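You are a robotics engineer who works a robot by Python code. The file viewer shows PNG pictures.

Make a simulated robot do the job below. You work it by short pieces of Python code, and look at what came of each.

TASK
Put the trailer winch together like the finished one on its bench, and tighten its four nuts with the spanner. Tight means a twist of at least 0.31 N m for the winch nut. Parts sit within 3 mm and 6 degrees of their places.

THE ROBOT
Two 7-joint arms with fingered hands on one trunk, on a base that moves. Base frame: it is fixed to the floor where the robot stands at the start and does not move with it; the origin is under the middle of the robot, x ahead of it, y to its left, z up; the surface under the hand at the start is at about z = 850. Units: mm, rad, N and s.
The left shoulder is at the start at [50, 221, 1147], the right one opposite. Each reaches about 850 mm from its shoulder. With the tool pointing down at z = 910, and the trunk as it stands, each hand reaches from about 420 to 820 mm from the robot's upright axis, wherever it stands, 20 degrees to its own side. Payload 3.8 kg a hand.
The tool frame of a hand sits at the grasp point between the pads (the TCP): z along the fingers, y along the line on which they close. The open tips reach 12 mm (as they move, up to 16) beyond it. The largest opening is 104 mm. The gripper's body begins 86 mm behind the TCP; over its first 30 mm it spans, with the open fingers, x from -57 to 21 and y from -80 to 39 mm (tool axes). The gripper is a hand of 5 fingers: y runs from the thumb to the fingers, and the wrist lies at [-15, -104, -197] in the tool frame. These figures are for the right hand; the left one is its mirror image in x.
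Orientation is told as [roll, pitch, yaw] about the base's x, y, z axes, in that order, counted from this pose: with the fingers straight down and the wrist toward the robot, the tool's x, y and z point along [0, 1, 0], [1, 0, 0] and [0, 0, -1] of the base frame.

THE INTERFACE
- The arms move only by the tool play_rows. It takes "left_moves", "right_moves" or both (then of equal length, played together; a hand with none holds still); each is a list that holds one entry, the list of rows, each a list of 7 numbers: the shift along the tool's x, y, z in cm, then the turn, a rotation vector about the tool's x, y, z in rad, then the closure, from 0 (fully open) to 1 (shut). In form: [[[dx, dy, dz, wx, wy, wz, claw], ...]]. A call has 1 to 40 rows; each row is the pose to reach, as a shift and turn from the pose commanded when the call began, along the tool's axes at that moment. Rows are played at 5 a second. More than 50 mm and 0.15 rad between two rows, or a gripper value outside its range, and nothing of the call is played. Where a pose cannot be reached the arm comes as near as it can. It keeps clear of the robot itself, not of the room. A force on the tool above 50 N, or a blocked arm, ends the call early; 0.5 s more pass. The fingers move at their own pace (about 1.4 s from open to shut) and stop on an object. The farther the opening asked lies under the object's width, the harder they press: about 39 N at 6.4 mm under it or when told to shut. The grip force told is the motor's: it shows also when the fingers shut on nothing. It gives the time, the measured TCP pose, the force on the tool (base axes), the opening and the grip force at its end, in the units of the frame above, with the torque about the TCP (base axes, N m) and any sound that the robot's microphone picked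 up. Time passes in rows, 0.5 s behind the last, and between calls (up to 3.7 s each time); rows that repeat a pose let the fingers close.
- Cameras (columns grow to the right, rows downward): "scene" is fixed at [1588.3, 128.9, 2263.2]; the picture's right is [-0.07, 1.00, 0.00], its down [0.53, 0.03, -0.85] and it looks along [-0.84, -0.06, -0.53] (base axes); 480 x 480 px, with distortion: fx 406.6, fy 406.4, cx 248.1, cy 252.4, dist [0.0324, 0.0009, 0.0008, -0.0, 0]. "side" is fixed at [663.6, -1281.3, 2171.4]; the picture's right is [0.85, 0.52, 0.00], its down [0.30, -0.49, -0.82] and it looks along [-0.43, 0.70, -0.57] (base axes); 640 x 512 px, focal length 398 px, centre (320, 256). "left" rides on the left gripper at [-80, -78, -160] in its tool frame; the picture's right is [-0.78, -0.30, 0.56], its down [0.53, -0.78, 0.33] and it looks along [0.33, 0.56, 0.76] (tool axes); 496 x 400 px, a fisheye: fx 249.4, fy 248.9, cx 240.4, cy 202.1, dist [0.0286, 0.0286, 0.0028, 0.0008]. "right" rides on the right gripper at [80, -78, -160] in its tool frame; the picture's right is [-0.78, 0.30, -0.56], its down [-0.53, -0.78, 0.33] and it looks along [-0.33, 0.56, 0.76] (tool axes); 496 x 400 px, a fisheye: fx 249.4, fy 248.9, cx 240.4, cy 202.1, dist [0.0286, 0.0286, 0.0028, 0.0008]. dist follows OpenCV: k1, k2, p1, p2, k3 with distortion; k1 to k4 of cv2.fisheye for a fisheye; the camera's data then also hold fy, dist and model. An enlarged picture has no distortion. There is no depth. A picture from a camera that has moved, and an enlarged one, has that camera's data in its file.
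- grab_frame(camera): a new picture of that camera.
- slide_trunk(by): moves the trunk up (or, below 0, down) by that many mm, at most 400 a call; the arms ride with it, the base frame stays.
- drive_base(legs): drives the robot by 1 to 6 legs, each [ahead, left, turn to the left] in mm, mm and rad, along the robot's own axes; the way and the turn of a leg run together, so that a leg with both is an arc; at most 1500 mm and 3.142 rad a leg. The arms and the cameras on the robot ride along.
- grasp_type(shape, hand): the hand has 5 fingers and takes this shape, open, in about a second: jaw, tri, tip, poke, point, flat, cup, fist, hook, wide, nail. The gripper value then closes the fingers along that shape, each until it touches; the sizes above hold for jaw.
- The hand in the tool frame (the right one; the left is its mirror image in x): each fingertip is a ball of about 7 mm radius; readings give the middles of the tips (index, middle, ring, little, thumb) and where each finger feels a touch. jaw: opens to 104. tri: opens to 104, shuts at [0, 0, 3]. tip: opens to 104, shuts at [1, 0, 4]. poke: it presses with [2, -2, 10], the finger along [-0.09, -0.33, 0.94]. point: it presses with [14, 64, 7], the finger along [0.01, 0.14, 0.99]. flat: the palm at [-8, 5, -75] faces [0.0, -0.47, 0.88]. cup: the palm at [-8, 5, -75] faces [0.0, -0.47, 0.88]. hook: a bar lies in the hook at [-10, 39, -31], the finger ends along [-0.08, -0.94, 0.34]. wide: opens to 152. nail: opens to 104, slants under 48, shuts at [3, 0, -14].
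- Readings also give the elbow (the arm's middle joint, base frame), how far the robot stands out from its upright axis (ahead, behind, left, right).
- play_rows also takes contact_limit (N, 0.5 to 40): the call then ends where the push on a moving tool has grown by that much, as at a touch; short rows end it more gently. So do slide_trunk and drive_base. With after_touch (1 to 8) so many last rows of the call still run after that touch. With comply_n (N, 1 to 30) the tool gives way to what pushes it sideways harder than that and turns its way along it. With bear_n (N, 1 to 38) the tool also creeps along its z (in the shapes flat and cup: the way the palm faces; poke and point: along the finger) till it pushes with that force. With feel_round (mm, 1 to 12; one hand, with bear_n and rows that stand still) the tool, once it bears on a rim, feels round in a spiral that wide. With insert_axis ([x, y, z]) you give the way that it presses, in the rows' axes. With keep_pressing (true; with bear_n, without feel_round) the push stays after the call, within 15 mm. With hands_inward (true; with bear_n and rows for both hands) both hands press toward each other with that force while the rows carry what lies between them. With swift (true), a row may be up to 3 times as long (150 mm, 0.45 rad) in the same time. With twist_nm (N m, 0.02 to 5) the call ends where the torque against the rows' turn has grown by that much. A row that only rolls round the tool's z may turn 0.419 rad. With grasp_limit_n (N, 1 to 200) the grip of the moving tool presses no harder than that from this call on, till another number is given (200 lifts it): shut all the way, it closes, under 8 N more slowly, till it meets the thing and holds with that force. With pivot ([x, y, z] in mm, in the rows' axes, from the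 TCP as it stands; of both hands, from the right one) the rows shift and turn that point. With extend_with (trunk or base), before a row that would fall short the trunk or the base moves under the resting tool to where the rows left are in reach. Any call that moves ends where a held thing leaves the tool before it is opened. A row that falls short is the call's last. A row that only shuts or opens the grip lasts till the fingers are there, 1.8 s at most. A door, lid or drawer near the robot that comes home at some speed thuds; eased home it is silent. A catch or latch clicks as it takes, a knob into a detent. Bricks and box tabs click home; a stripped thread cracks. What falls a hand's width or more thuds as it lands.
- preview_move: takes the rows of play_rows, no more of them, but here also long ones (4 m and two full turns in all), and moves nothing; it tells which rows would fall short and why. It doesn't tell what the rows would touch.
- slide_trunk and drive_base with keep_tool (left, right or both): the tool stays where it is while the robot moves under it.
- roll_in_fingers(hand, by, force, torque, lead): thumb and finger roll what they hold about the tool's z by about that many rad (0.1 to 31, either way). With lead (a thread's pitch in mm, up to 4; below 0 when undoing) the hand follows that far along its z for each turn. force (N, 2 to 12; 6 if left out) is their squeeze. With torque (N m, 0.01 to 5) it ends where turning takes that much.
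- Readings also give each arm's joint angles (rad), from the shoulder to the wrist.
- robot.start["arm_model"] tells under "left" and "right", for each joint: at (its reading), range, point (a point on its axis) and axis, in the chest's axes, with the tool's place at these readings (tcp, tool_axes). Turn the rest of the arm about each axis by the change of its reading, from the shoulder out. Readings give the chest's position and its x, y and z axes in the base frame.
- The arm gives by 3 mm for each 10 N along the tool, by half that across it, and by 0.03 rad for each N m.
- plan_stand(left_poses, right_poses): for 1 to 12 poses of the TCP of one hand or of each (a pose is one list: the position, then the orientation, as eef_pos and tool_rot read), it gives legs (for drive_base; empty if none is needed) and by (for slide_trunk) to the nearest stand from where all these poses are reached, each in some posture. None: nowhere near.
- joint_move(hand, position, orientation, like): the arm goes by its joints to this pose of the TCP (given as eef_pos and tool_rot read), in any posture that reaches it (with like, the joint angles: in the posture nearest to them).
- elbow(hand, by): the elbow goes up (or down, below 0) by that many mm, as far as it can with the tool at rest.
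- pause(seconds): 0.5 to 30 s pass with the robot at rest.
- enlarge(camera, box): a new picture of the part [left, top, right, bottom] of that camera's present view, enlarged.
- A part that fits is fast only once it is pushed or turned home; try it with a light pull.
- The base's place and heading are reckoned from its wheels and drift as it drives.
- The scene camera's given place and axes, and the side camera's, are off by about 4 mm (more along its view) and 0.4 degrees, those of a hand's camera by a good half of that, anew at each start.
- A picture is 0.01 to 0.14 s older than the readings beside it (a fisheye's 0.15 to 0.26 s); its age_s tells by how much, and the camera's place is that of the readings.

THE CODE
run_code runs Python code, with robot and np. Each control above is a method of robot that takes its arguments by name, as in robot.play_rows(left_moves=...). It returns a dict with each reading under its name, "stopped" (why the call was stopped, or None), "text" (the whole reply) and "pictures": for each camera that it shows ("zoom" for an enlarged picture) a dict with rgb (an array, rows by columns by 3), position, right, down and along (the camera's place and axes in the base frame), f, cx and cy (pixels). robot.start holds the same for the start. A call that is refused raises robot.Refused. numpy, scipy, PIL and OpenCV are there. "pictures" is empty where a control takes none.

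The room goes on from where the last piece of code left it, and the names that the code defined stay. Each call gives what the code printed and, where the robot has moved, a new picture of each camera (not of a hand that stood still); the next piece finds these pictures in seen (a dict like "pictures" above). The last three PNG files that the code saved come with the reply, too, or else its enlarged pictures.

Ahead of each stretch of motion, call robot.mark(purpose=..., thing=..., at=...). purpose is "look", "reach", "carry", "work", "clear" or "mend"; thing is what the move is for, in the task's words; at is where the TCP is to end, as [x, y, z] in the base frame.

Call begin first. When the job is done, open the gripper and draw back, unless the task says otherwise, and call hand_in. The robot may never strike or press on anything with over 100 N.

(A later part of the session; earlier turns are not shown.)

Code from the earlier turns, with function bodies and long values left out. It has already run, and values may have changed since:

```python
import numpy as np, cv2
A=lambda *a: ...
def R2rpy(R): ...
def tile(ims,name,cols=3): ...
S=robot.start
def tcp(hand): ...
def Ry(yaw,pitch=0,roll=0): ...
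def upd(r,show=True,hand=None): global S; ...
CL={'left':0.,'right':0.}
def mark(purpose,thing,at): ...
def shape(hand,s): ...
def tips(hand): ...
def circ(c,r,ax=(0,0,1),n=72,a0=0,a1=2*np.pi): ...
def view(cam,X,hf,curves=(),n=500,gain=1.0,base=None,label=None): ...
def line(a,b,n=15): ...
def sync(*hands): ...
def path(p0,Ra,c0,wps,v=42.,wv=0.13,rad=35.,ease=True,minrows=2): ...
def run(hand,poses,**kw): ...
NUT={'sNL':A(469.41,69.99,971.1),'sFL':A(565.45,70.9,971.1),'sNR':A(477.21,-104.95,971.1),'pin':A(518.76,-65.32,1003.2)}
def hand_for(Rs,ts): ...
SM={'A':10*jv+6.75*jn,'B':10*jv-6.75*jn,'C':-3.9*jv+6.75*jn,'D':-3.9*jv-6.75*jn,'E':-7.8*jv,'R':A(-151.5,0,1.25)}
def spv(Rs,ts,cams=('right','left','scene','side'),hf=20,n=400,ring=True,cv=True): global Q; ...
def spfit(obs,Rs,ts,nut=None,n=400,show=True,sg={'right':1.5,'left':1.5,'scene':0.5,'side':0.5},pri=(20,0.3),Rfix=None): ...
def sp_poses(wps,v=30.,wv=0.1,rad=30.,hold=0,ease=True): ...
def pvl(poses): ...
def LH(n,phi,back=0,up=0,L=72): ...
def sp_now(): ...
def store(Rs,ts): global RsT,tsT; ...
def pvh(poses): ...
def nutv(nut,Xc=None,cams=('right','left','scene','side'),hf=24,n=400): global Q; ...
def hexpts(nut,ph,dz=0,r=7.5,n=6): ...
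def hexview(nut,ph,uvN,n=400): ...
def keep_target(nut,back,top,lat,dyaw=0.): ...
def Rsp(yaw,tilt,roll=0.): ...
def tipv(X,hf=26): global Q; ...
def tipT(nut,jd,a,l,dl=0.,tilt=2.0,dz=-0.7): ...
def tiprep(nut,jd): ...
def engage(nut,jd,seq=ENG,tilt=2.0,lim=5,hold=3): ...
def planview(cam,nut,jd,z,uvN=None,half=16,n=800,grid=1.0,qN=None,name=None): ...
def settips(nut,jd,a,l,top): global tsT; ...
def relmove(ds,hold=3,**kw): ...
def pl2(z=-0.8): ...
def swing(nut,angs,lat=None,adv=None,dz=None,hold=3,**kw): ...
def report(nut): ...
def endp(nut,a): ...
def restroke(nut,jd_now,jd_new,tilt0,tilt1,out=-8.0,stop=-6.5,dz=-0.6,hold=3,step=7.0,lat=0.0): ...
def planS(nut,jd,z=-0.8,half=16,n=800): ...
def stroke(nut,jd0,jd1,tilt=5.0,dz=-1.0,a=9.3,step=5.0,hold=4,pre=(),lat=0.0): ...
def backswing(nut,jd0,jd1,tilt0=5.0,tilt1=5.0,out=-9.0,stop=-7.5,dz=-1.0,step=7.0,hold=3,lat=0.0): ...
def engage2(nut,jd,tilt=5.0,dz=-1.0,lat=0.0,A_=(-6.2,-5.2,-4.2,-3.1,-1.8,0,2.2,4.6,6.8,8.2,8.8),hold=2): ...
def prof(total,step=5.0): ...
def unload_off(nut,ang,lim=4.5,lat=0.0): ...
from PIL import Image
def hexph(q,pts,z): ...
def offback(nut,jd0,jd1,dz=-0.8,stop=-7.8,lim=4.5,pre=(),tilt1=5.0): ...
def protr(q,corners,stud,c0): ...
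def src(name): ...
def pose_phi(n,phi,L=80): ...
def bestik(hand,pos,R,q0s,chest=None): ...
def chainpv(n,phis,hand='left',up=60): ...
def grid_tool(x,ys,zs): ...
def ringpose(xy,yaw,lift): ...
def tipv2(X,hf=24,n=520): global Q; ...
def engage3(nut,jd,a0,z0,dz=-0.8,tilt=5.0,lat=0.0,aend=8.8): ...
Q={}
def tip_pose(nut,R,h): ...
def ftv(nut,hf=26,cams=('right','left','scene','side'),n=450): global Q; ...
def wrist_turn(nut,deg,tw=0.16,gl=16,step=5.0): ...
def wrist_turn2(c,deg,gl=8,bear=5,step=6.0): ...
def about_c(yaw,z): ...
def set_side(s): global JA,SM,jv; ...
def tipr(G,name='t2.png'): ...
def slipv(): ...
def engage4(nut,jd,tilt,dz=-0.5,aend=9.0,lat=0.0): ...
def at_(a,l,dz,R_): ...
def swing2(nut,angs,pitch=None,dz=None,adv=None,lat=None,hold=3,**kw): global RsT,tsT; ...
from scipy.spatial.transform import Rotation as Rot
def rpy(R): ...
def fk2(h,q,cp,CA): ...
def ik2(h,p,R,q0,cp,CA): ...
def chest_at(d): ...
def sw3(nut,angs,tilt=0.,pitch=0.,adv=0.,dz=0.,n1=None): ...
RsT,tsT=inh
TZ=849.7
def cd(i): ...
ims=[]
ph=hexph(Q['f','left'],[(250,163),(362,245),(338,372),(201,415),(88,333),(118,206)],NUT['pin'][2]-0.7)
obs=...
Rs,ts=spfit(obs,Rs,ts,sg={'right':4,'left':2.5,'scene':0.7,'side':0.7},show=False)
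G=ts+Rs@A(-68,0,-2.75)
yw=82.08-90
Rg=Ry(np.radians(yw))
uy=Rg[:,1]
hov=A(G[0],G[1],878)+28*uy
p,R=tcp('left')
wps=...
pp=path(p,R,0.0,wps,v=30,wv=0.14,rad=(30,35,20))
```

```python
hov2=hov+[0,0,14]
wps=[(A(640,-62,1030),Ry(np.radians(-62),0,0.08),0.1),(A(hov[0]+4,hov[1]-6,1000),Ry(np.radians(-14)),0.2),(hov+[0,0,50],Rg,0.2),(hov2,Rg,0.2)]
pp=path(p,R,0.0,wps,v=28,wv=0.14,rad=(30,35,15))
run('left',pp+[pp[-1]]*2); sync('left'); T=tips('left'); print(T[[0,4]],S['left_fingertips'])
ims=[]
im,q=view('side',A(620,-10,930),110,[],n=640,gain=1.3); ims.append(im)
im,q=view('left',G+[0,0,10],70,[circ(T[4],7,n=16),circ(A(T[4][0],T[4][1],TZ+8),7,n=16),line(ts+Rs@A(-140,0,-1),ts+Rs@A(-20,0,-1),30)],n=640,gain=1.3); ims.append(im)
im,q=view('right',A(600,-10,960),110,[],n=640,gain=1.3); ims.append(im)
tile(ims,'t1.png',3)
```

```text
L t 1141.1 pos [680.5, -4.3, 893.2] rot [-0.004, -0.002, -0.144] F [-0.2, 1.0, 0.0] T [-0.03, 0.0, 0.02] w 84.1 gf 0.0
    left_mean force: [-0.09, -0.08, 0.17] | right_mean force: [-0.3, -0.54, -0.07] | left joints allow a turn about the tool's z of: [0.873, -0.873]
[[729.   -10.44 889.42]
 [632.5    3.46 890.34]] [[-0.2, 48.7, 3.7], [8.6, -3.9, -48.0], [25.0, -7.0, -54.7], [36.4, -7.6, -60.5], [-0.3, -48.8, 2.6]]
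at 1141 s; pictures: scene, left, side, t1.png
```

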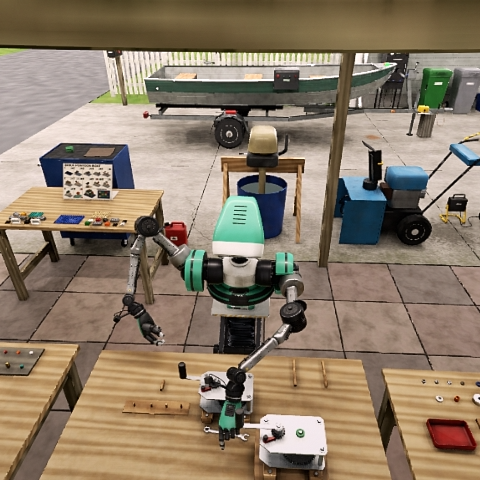

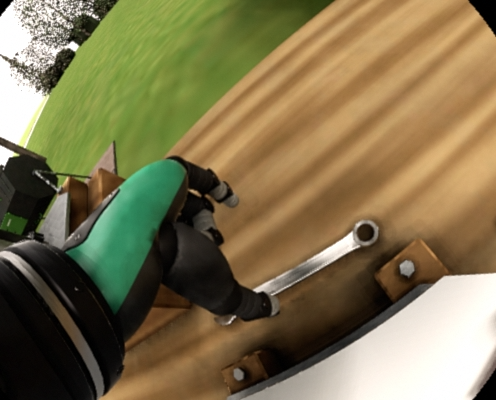

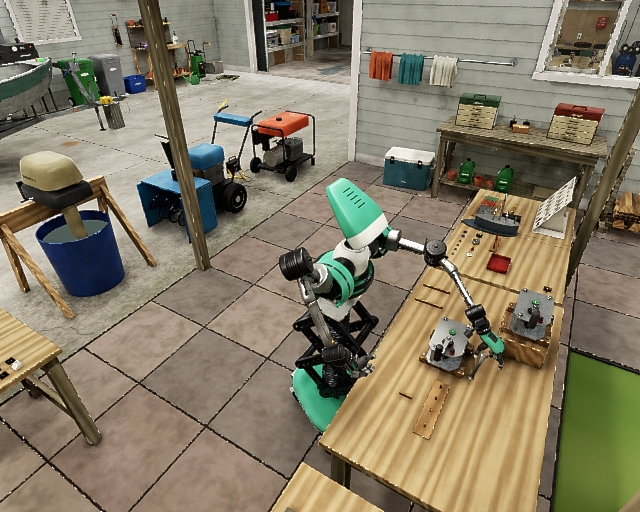

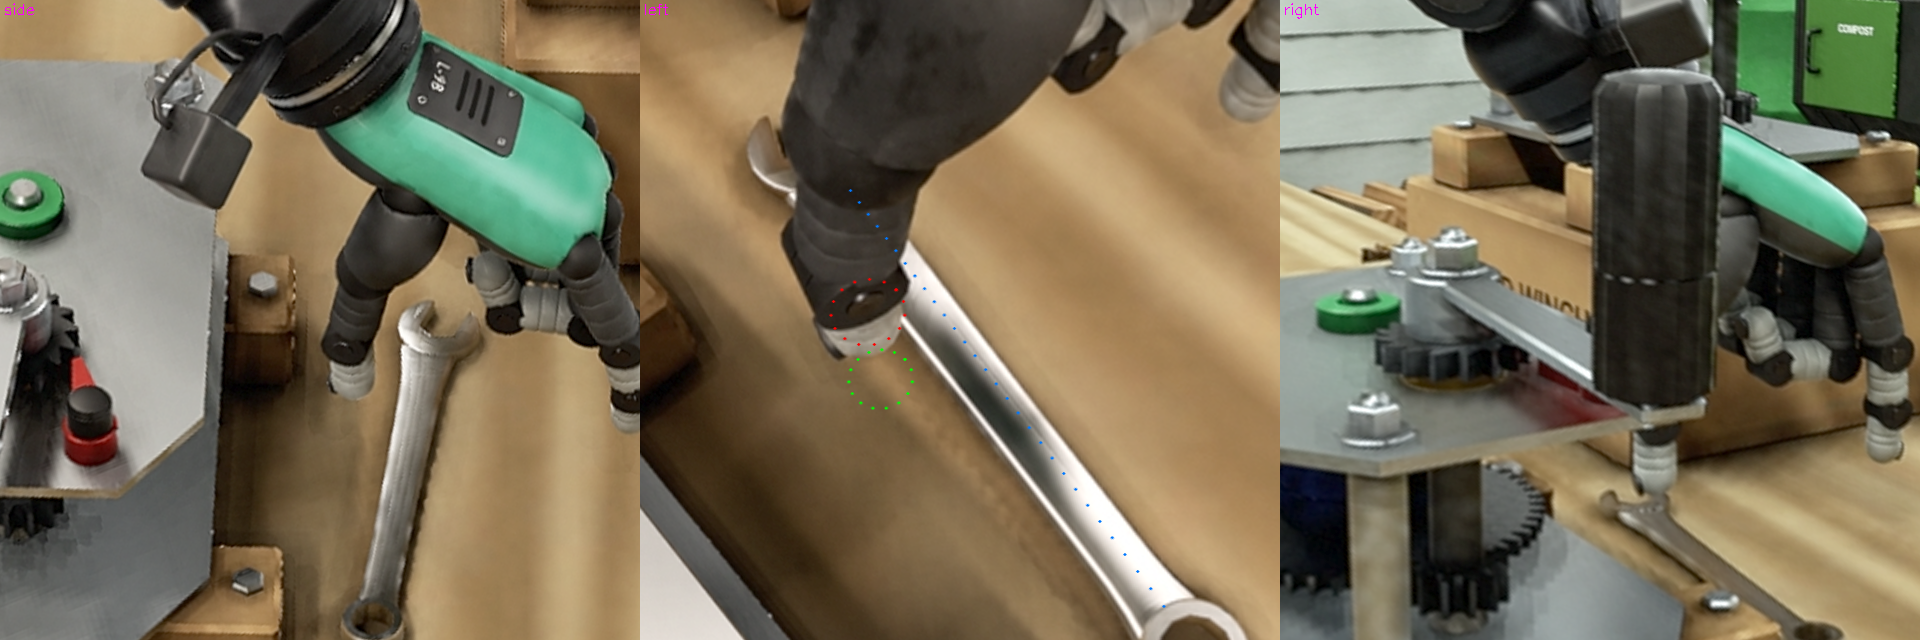

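```python
p,R=tcp('left'); b=A(p[0],p[1],863.0)
mark('mend','spanner (slide it clear of the winch)',b+40*uy)
ps=[(A(p[0],p[1],z),Rg,0.2) for z in (889,884,879,874,869.5,866,863.8)]+[(b+d*uy,Rg,0.2) for d in (2,6,10,14.5,19,23.5,28,32,36,39,40,40)]
run('left',ps,contact_limit=3); sync('left'); T=tips('left'); print(T[[0,4]],S['left_fingertips'])
ts2=ts+32*uy
spv(Rs,ts2,cams=('left','scene','side'),hf=30)
```

```text
L t 1145.3 pos [720.3, -9.6, 863.5] rot [0.004, 0.004, -0.136] F [-0.3, 0.8, 0.7] T [0.01, 0.06, 0.0] w 84.2 gf 0.1
    left_touch: [-, -, -, -, [0.5, -45.2, 8.2]] | left joints allow a turn about the tool's z of: [0.175, -0.175]
[[768.26 -15.58 859.12]
 [670.34  -1.67 859.62]] [[-0.2, 48.7, 3.7], [8.6, -3.9, -48.0], [25.0, -7.0, -54.7], [36.4, -7.6, -60.5], [0.3, -50.2, 3.6]]
at 1145 s; pictures: scene, left, side, t1.png
```

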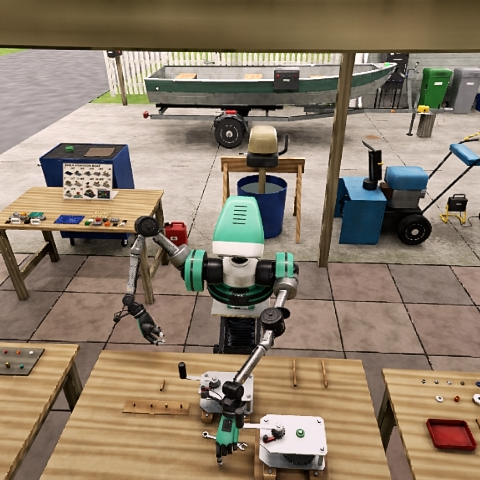

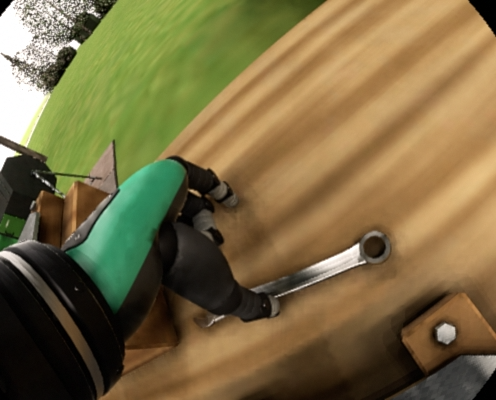

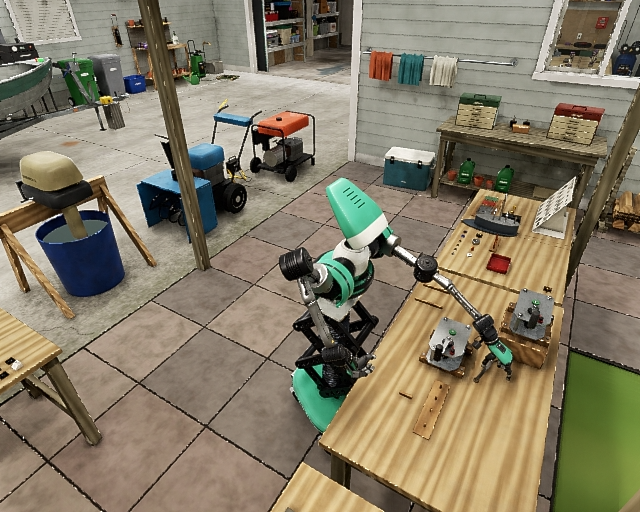

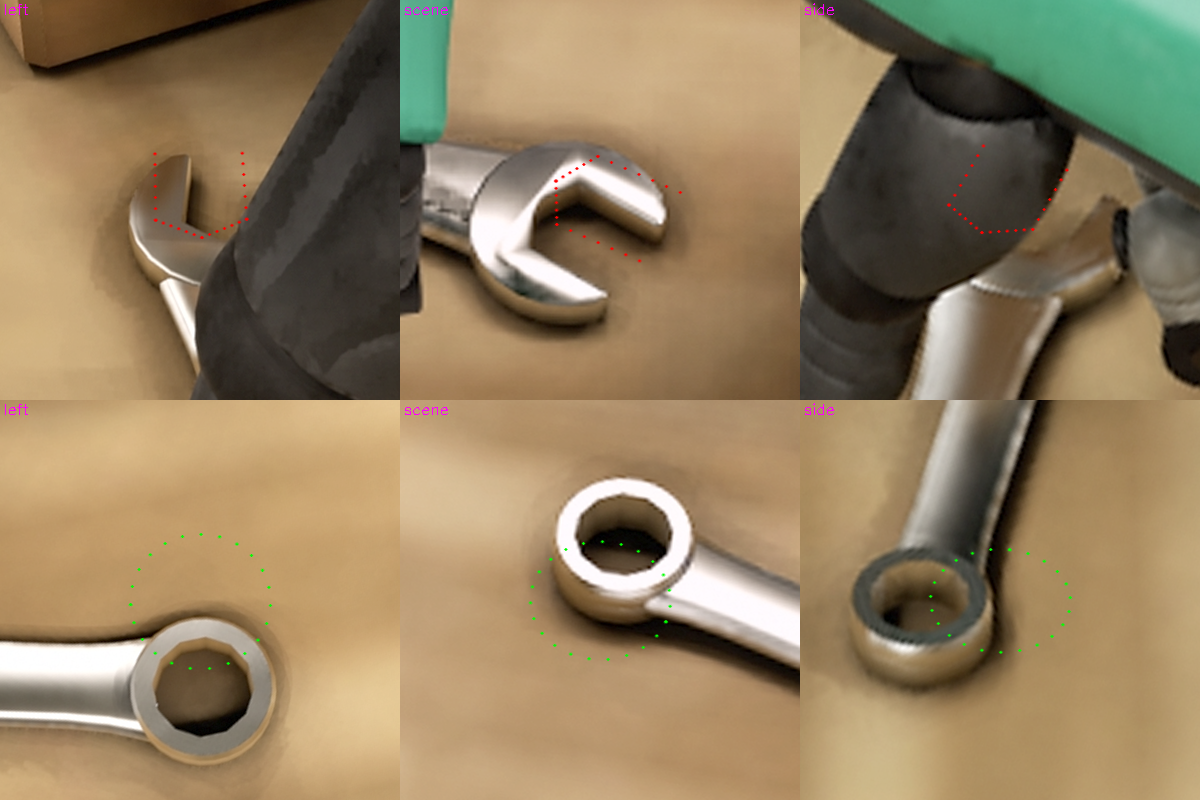

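```python
obs={'left':{'A':(190,155),'C':(186,222),'R':(202,686)},
'scene':{'A':(665,213),'C':(578,174),'E':(536,197),'D':(527,248),'B':(606,296),'R':(624,534)},
'side':{'R':(918,598)}}
Rs,ts=spfit(obs,Rs,ts2,sg={'right':4,'left':2.0,'scene':0.6,'side':0.7},show=False)
e=np.degrees(Rot.from_matrix(Rs).as_euler('ZYX')); ts[2]=TZ+5.6; Rs=Rsp(e[0],0.5)
G=ts+Rs@A(-68.5,0,-2.75); print('ring',ts+Rs@SM['R'],'G',G)
Rg=Ry(np.radians(e[0]-90)); p,R=tcp('left'); hov=A(G[0],G[1],862.)+2.0*Rg[:,0]
mark('mend','spanner (pinch its middle to carry it to the rail)',A(hov[0],hov[1],843))
pp=path(p,R,0.2,[(p+[-5,1,12],R,0.2),(A(hov[0]+3,hov[1],874),Rg,0.6),(hov,Rg,0.75)],v=10,rad=(5,10))
run('left',pp+[pp[-1]]*3); sync('left'); T=tips('left'); print(T[[0,4]],S['left_fingertips'],'mid in spanner',Rs.T@((T[0]+T[4])/2-ts))
ims=[]
for c in ('left','side','right'):
    im,q=view(c,G+[0,0,10],40,[np.vstack([line(ts+Rs@A(-110,s*5.7,-1.5),ts+Rs@A(-30,s*5.7,-1.5),20) for s in (-1,1)]),np.vstack([circ(T[0],7,n=16),circ(T[4],7,n=16)]),circ(G,0.5,n=4)],n=600,gain=1.4); ims.append(im); Q['g',c]=q
tile(ims,'t1.png',3)
im,q=view('side',A(620,-10,930),110,[],n=640,gain=1.3); Image.fromarray(im).save('t2.png')
```

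```text
jaw at [699.44  59.6  857.36] jaw dir,tilt(down+),roll [60.91  4.   14.4 ] shank [75.42  0.18 14.94] sd deg [0.86 4.49 0.21]
 res [1.7 3.8 0.4 5.9 0.5 1.3 1.8 1.9 1.3 0.5] view shifts [-1.9  1.9  0.1 -0.2 -0.4 -0.1]
ring [661.32 -87.01 857.87] G [682.2   -6.72 853.15]
L t 1147.8 pos [682.4, -5.0, 861.5] rot [0.001, 0.0, -0.25] F [0.3, -0.2, 0.0] T [0.03, 0.0, 0.0] w 26.2 gf 0.1
    left_mean force: [-0.05, 0.16, 0.07] | right_mean force: [-0.05, 0.26, -0.01] | left joints allow a turn about the tool's z of: [0.698, -0.873]
[[702.5  -12.42 875.35]
 [662.35  -1.93 876.43]] [[-2.4, 20.4, -13.7], [8.6, -3.9, -48.0], [24.5, -7.2, -55.7], [35.5, -8.1, -62.0], [-2.2, -21.1, -14.8]] mid in spanner [-69.09  -0.33  19.99]
at 1148 s; pictures: scene, left, side, t1.png, t2.png
```

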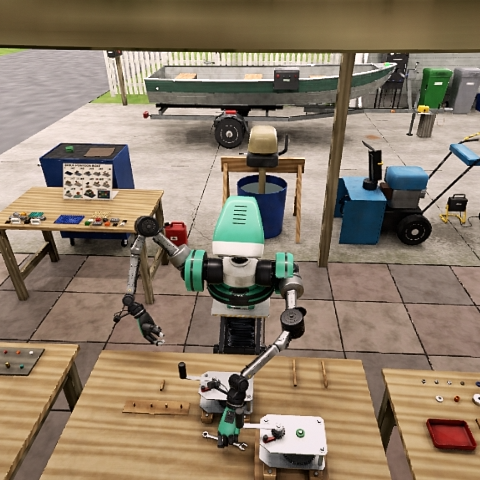

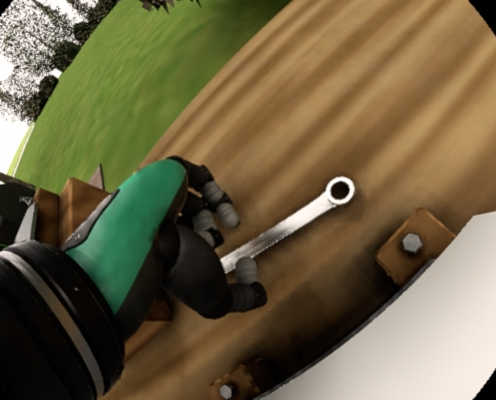

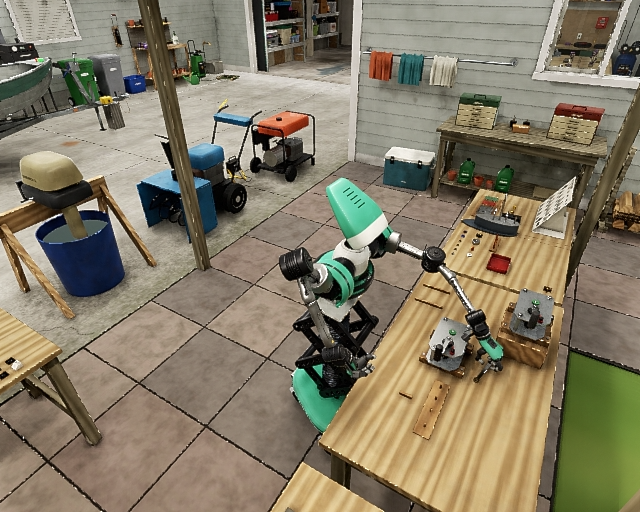

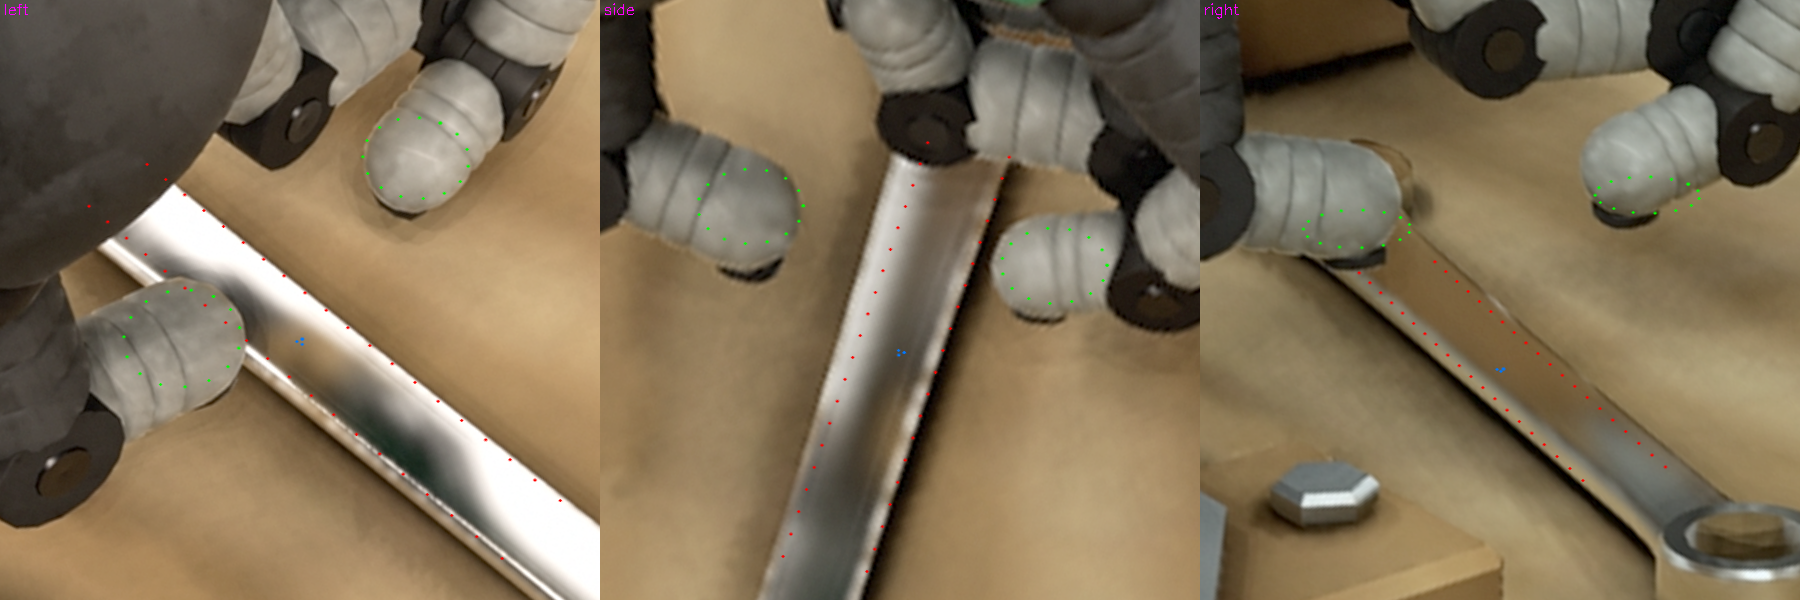

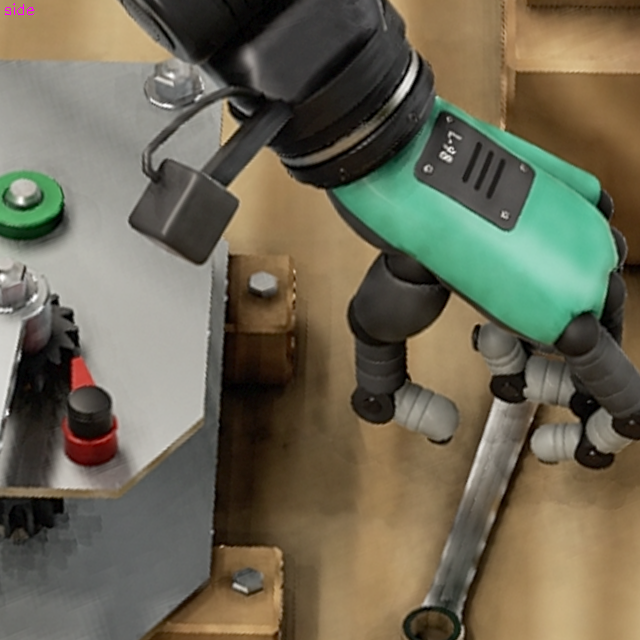

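```python
pl,Rl=tcp('left'); Pg=A(pl[0],pl[1],840.6)-1.0*Rl[:,1]+0.3*Rl[:,0]*(1 if (Rs.T@Rl[:,0])[0]>0 else -1)
ps=[(A(Pg[0],Pg[1],z),Rl,0.75) for z in (858,853,849,846.5,844.5,842.6,840.6)]
run('left',ps,contact_limit=3)
if S['left_eef_pos'][2]<845:
    r=robot.play_rows(left_moves=[[[0,0,0,0,0,0,1.0]]*3],grasp_limit_n=5,bear_n=3); CL['left']=1.0; upd(r,True,'left'); print(S['left_fingertips'])
sync('left'); T=tips('left'); ims=[]
for c in ('left','side','right'):
    im,q=view(c,G,26,[],n=500,gain=1.4); ims.append(im); Q['g',c]=q
tile(ims,'t2.png',3)
spv(Rs,ts,cams=('left','scene','side'),hf=26)
```

```text
L t 1150.0 pos [681.0, -4.6, 842.9] rot [0.001, 0.0, -0.25] F [0.1, 0.7, 1.8] T [-0.03, -0.01, -0.01] w 25.8 gf 0.1
STOPPED: stopped in row 7 (left hand): the force on the tool changed by as much as was asked; the commanded pose now lies on the row's line, as far along as the tool got
    left_touch: [[-6.2, 16.7, -7.0], -, -, -, -] | left joints allow a turn about the tool's z of: [0.698, -0.873] | stopped in row 7 (left hand): the force on the tool changed by as much as was asked; the commanded pose now lies on the row's line, as far along as the tool got
L t 1151.9 pos [681.2, -4.6, 842.9] rot [0.001, 0.0, -0.25] F [0.9, 0.2, 3.8] T [-0.03, 0.01, 0.02] w 8.8 gf 5.8
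    left_mean force: [0.54, 0.43, 2.69] | left_touch: [[-3.8, 6.8, -10.8], -, -, -, [-3.2, -7.4, -11.6]] | right_mean force: [0.24, 0.06, -0.06] | left joints allow a turn about the tool's z of: [0.698, -0.698]
[[-4.2, 10.0, -14.5], [8.4, -4.3, -55.3], [25.3, -5.6, -63.8], [36.0, -7.3, -68.5], [-3.5, -13.3, -15.5]]
at 1152 s; pictures: scene, left, side, t2.png, t1.png
```

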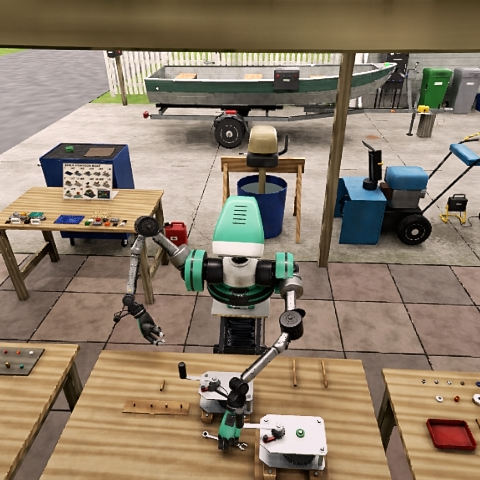

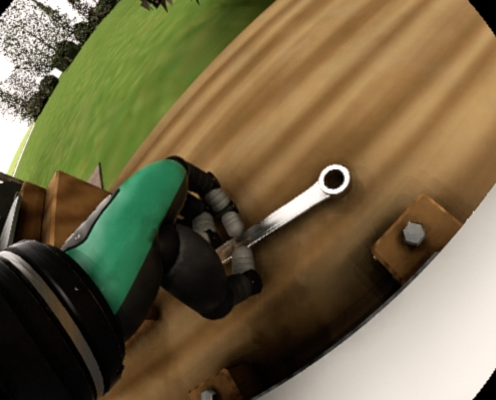

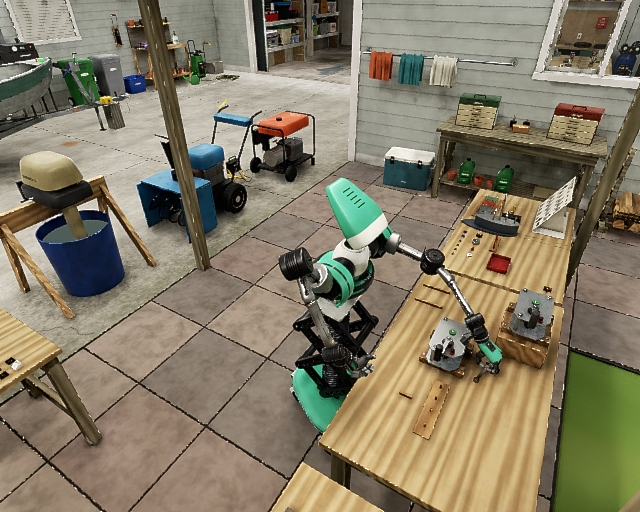

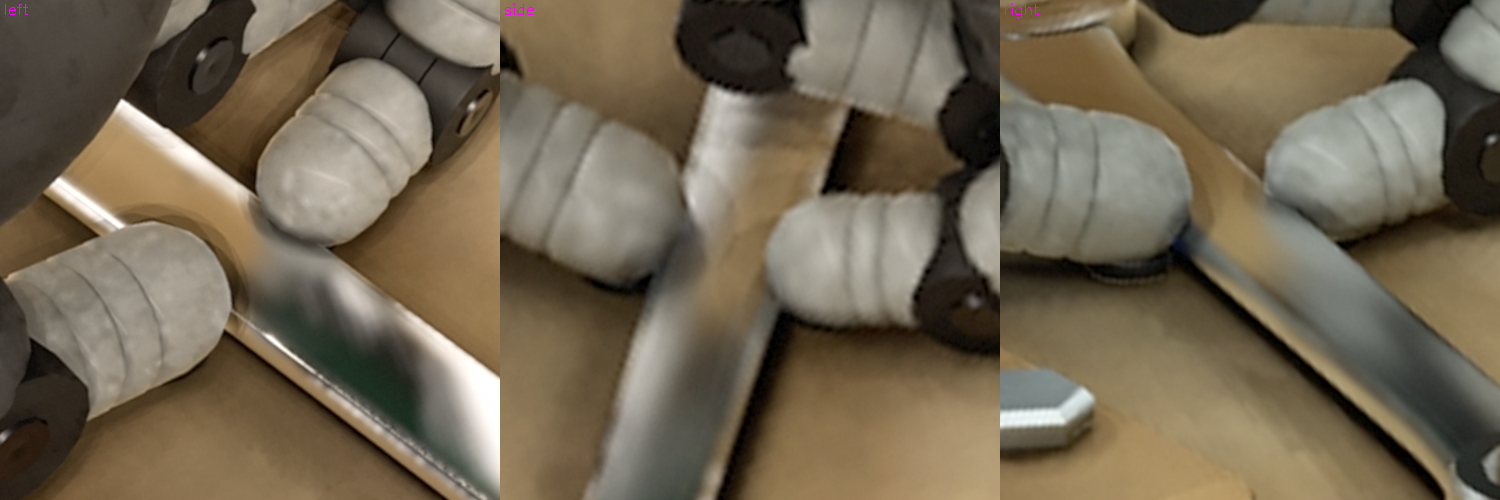

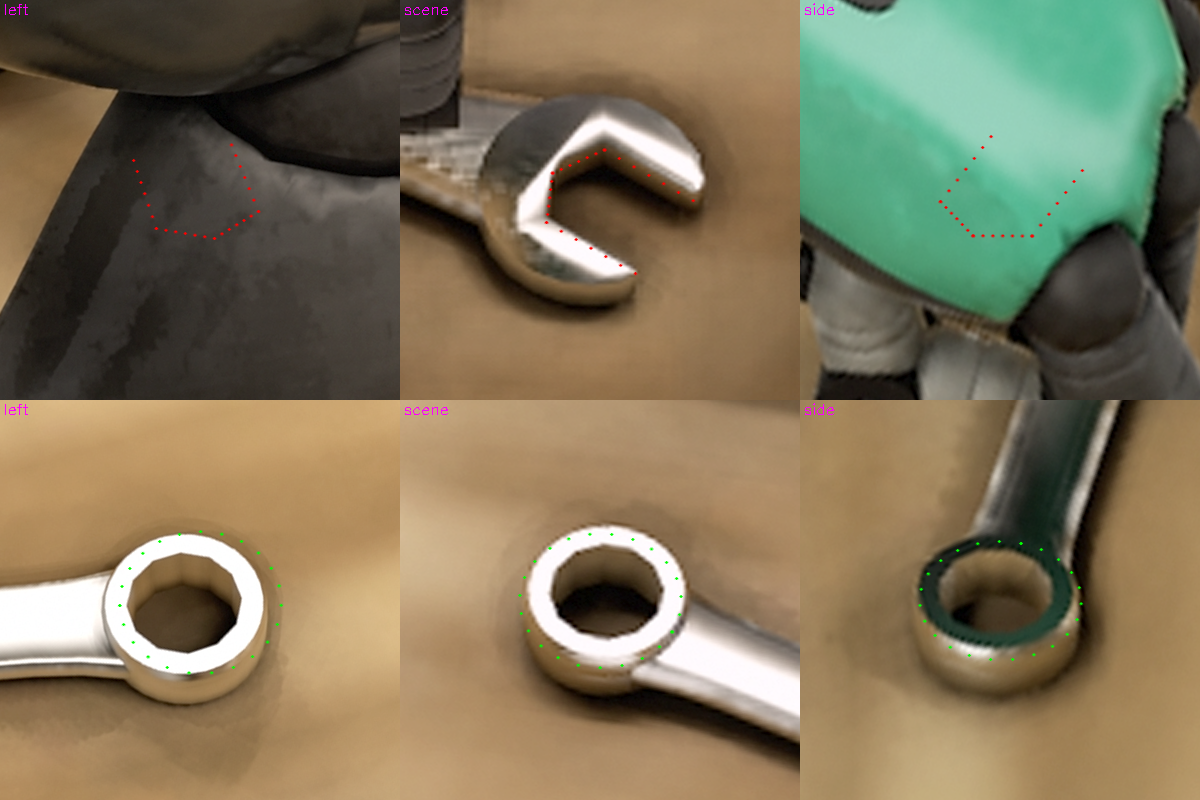

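```python
obs={'left':{'R':(185,603)},'scene':{'A':(704,181),'C':(604,141),'E':(552,167),'D':(546,219),'B':(636,272),'R':(606,590)},'side':{'R':(995,592)}}
Rs_,ts_=spfit(obs,Rs,ts,sg={'right':4,'left':2.0,'scene':0.6,'side':0.7},show=False)
e=np.degrees(Rot.from_matrix(Rs_).as_euler('ZYX')); Rs=Rsp(e[0],0.5); ts=A(ts_[0],ts_[1],TZ+5.6); store(Rs,ts)
pl,Rl=tcp('left')
for jy in (-30,-35,-38):
    Rf=Rsp(jy,5.7); tf=A(385,262,0)-Rf@SM['R']; tf[2]=856.4
    Pf,Rhf=hand_for(Rf,tf)
    Rm=Ry(np.radians(-68)); 
    wps=[(pl+[0,0,20],Rl,1.0),(A(pl[0],pl[1],985),Ry(np.radians(-20)),1.0),(A(570,120,1000),Rm,1.0),(Pf+[8,-5,95],Rhf,1.0),(Pf+[0,0,8],Rhf,1.0)]
    pp=path(pl,Rl,1.0,wps,v=28,wv=0.12,rad=(8,35,60,40))
    pp=[(pl+[0,0,2.5],Rl,1.0)]+pp
    print(jy,len(pp),Pf,np.degrees(R2rpy(Rhf)),pvh(pp+[(Pf,Rhf,1.0)]))
print(np.array([np.r_[q_[0],np.degrees(R2rpy(q_[1])[2]),q_[0]+q_[1]@(tsT+RsT@SM['R']),q_[0]+q_[1]@tsT] for q_ in pp]).round(0))
```

```text
jaw at [699.98  59.81 857.54] jaw dir,tilt(down+),roll [60.03  1.94  7.02] shank [74.91  0.06  7.28] sd deg [1.37 2.37 0.6 ]
 res [0.1 7.1 0.7 0.7 0.4 0.4 0.4 0. ] view shifts [-1.6  0.2 -0.1 -0.  -0.   0. ]
in hand: jaw [ 66.05   1.27 -12.47] ZYX [179.25   0.49   0.03] pinch in spanner [-69.95   2.01   1.93]
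-30 25 [457.69 220.5  849.98] [  -5.21    0.03 -119.25] every row is in reach
-35 26 [453.8  214.32 849.98] [  -5.21    0.03 -124.25] every row is in reach
-38 26 [451.21 210.78 849.98] [  -5.21    0.03 -127.25] every row is in reach
[[ 682.   -4.  845.  -14.  661.  -86.  860.  700.   60.  858.]
 [ 682.   -4.  854.  -14.  661.  -86.  869.  700.   60.  866.]
 [ 682.   -4.  876.  -15.  660.  -86.  891.  701.   60.  888.]
 [ 682.   -4.  903.  -16.  658.  -86.  918.  702.   59.  916.]
 [ 682.   -4.  930.  -17.  656.  -85.  945.  703.   59.  943.]
 [ 682.   -3.  958.  -19.  654.  -84.  973.  705.   59.  970.]
 [ 673.    6.  981.  -24.  639.  -72.  996.  701.   66.  993.]
 [ 658.   23.  988.  -30.  615.  -51. 1003.  693.   79. 1001.]
 [ 643.   40.  990.  -37.  591.  -28. 1005.  683.   92. 1003.]
 [ 627.   57.  992.  -44.  567.   -4. 1007.  673.  104. 1005.]
 [ 611.   75.  995.  -50.  545.   21. 1010.  663.  116. 1007.]
 [ 596.   91.  996.  -57.  524.   46. 1011.  652.  126. 1008.]
 [ 581.  106.  995.  -64.  504.   69. 1010.  641.  134. 1007.]
 [ 567.  119.  993.  -71.  486.   92. 1009.  630.  140. 1005.]
 [ 553.  132.  989.  -77.  470.  113. 1006.  618.  145. 1000.]
 [ 540.  143.  984.  -84.  456.  134. 1002.  606.  148.  995.]
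 [ 527.  153.  979.  -91.  443.  154.  997.  594.  151.  989.]
 [ 515.  163.  973.  -97.  431.  174.  992.  581.  153.  982.]
 [ 502.  172.  966. -104.  421.  193.  986.  567.  155.  975.]
 [ 490.  182.  960. -111.  411.  212.  981.  552.  157.  968.]
 [ 477.  192.  952. -118.  403.  231.  974.  536.  160.  959.]
 [ 464.  202.  936. -124.  395.  249.  958.  519.  163.  942.]
 [ 456.  208.  910. -127.  390.  259.  933.  509.  166.  917.]
 [ 454.  209.  883. -127.  387.  261.  906.  506.  168.  890.]
 [ 452.  210.  865. -127.  386.  262.  888.  504.  169.  872.]
 [ 451.  211.  858. -127.  385.  262.  881.  504.  169.  864.]]
at 1152 s; pictures: scene, side
```

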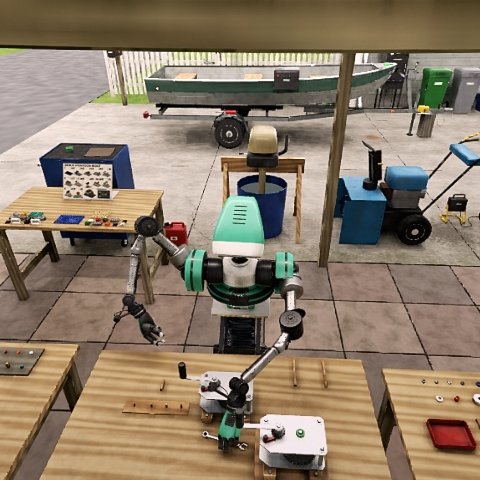

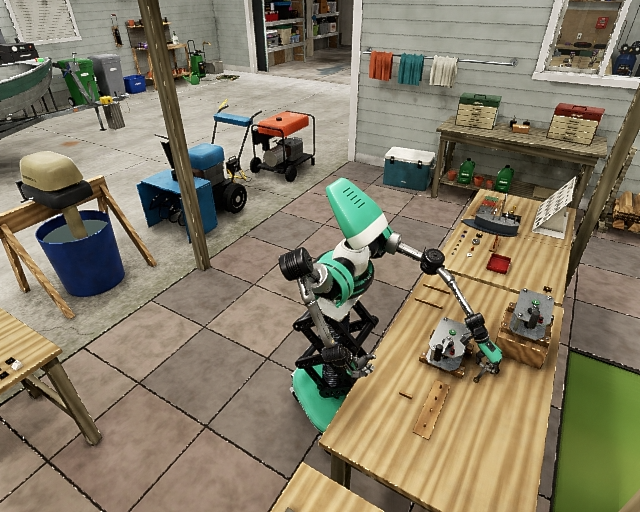

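```python
jy=-33; Rf=Rsp(jy,5.7); tf=A(385,262,0)-Rf@SM['R']; tf[2]=856.4; Pf,Rhf=hand_for(Rf,tf)
wps=[(pl+[0,0,20],Rl,1.0),(A(pl[0],pl[1],985),Ry(np.radians(-20)),1.0),(A(570,120,1000),Ry(np.radians(-68)),1.0),(Pf+[8,-5,95],Rhf,1.0),(Pf+[0,0,6],Rhf,1.0)]
pp=[(pl+[0,0,2.5],Rl,1.0)]+path(pl,Rl,1.0,wps,v=28,wv=0.12,rad=(8,35,60,40))
mark('mend','spanner (prop its ring on the rail)',Pf)
run('left',pp); print(S['left_fingertips'],S['left_joint angles']); sync('left')
Rs,ts=sp_now(); spv(Rs,ts,hf=30)
```

```text
L t 1157.6 pos [454.9, 216.1, 854.1] rot [-0.092, 0.003, -2.137] F [-0.1, 0.1, -0.2] T [0.03, 0.03, 0.0] w 6.6 gf 4.7
    left_touch: [[-1.8, 4.3, -10.7], -, -, -, [-0.8, -7.9, -8.5]] | left joints allow a turn about the tool's z of: [1.745, -4.189]
[[-3.8, 9.4, -14.0], [8.8, -2.7, -56.8], [25.2, -5.0, -63.7], [37.2, -6.8, -69.0], [-2.9, -14.0, -14.8]] [1.346, 0.867, -1.421, 1.401, 2.012, -1.548, -1.632]
at 1158 s; pictures: scene, left, side, t1.png
```

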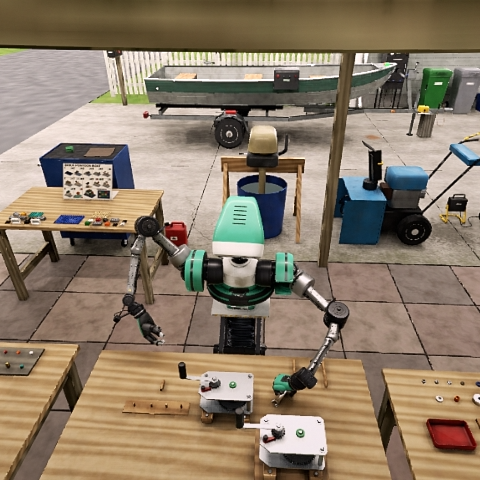

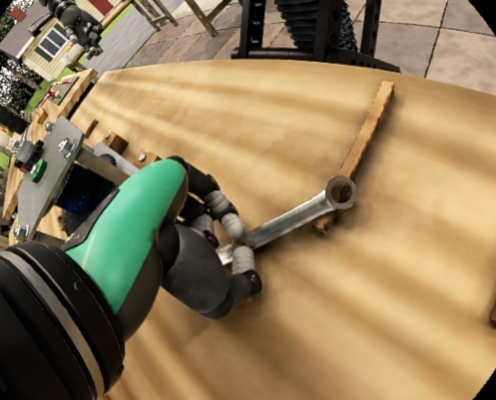

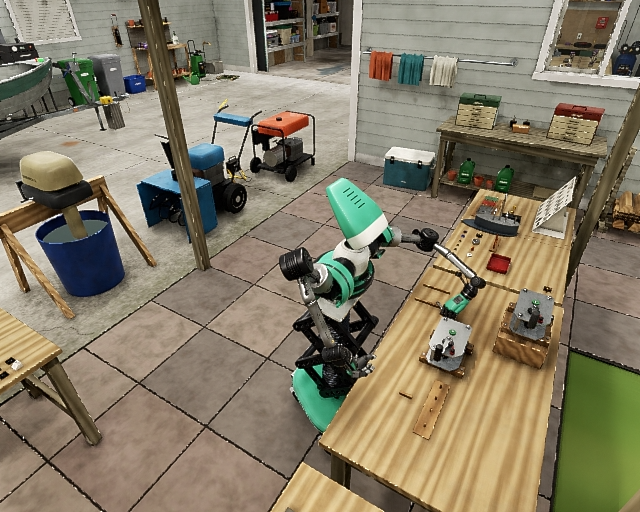

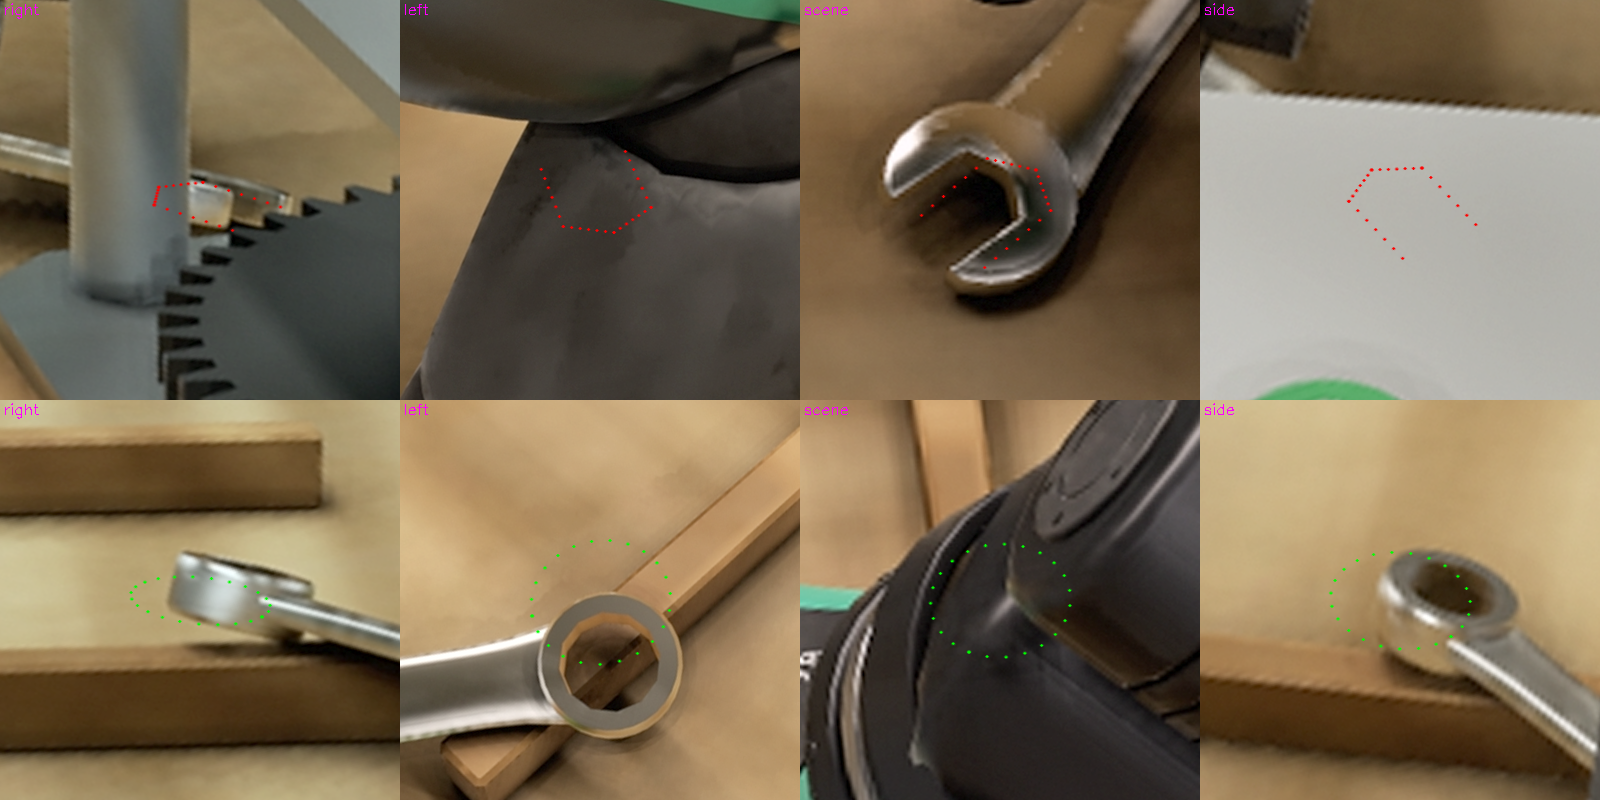

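```python
pl,Rl=tcp('left'); Pd=pl+[-1,-4.5,-4.3]
Rt=Rsp(-37,5.8)@np.diag([-1,1,-1.]); hov=A(447,218,912)
ps=[(pl+[-0.7,-3,-1.2],Rl,1.0),(pl+[-1,-4.5,-3],Rl,1.0),(Pd,Rl,1.0),(Pd,Rl,0.8),(Pd+[0,0,1],Rl,0.68)]
pp=path(Pd+[0,0,1],Rl,0.68,[(Pd+[0,0,36],Rl,0.68),(A(452,214,915),Ry(np.radians(-45)),0.68),(hov,Rt,0.68)],v=20,wv=0.14,rad=(14,5))
print(len(ps+pp),pvh(ps+pp))
run('left',ps)
mark('clear','spanner',hov)
run('left',pp)
shape('left','tri'); sync('left'); print(tcp('left')[0],S['left_joint angles'])
Rs=Rsp(-37.5,5.7); ts=A(389,262,0)-Rs@SM['R']; ts[2]=856.4; spv(Rs,ts,hf=28)
```

```text
31 every row is in reach
L t 1159.9 pos [454.8, 212.5, 850.6] rot [-0.092, 0.003, -2.137] F [1.5, -0.3, 0.6] T [-0.03, -0.02, 0.02] w 33.4 gf 0.1
    left joints allow a turn about the tool's z of: [1.745, -4.014]
L t 1165.6 pos [445.8, 217.2, 913.7] rot [0.097, -0.002, 0.926] F [0.1, -0.1, -0.1] T [0.02, -0.02, 0.01] w 33.7 gf 0.0
    left joints allow a turn about the tool's z of: [4.712, -1.047]
left tri [[-8.1, 58.5, 2.5], [8.2, 56.5, 3.8], [24.9, -6.7, -54.1], [35.8, -8.3, -62.2], [-0.7, -58.0, 2.4]] 96.8
[446.2  217.99 913.15] [1.396, 0.883, -1.449, 2.105, 0.827, -1.974, 1.988]
at 1167 s; pictures: scene, left, side, t1.png
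```

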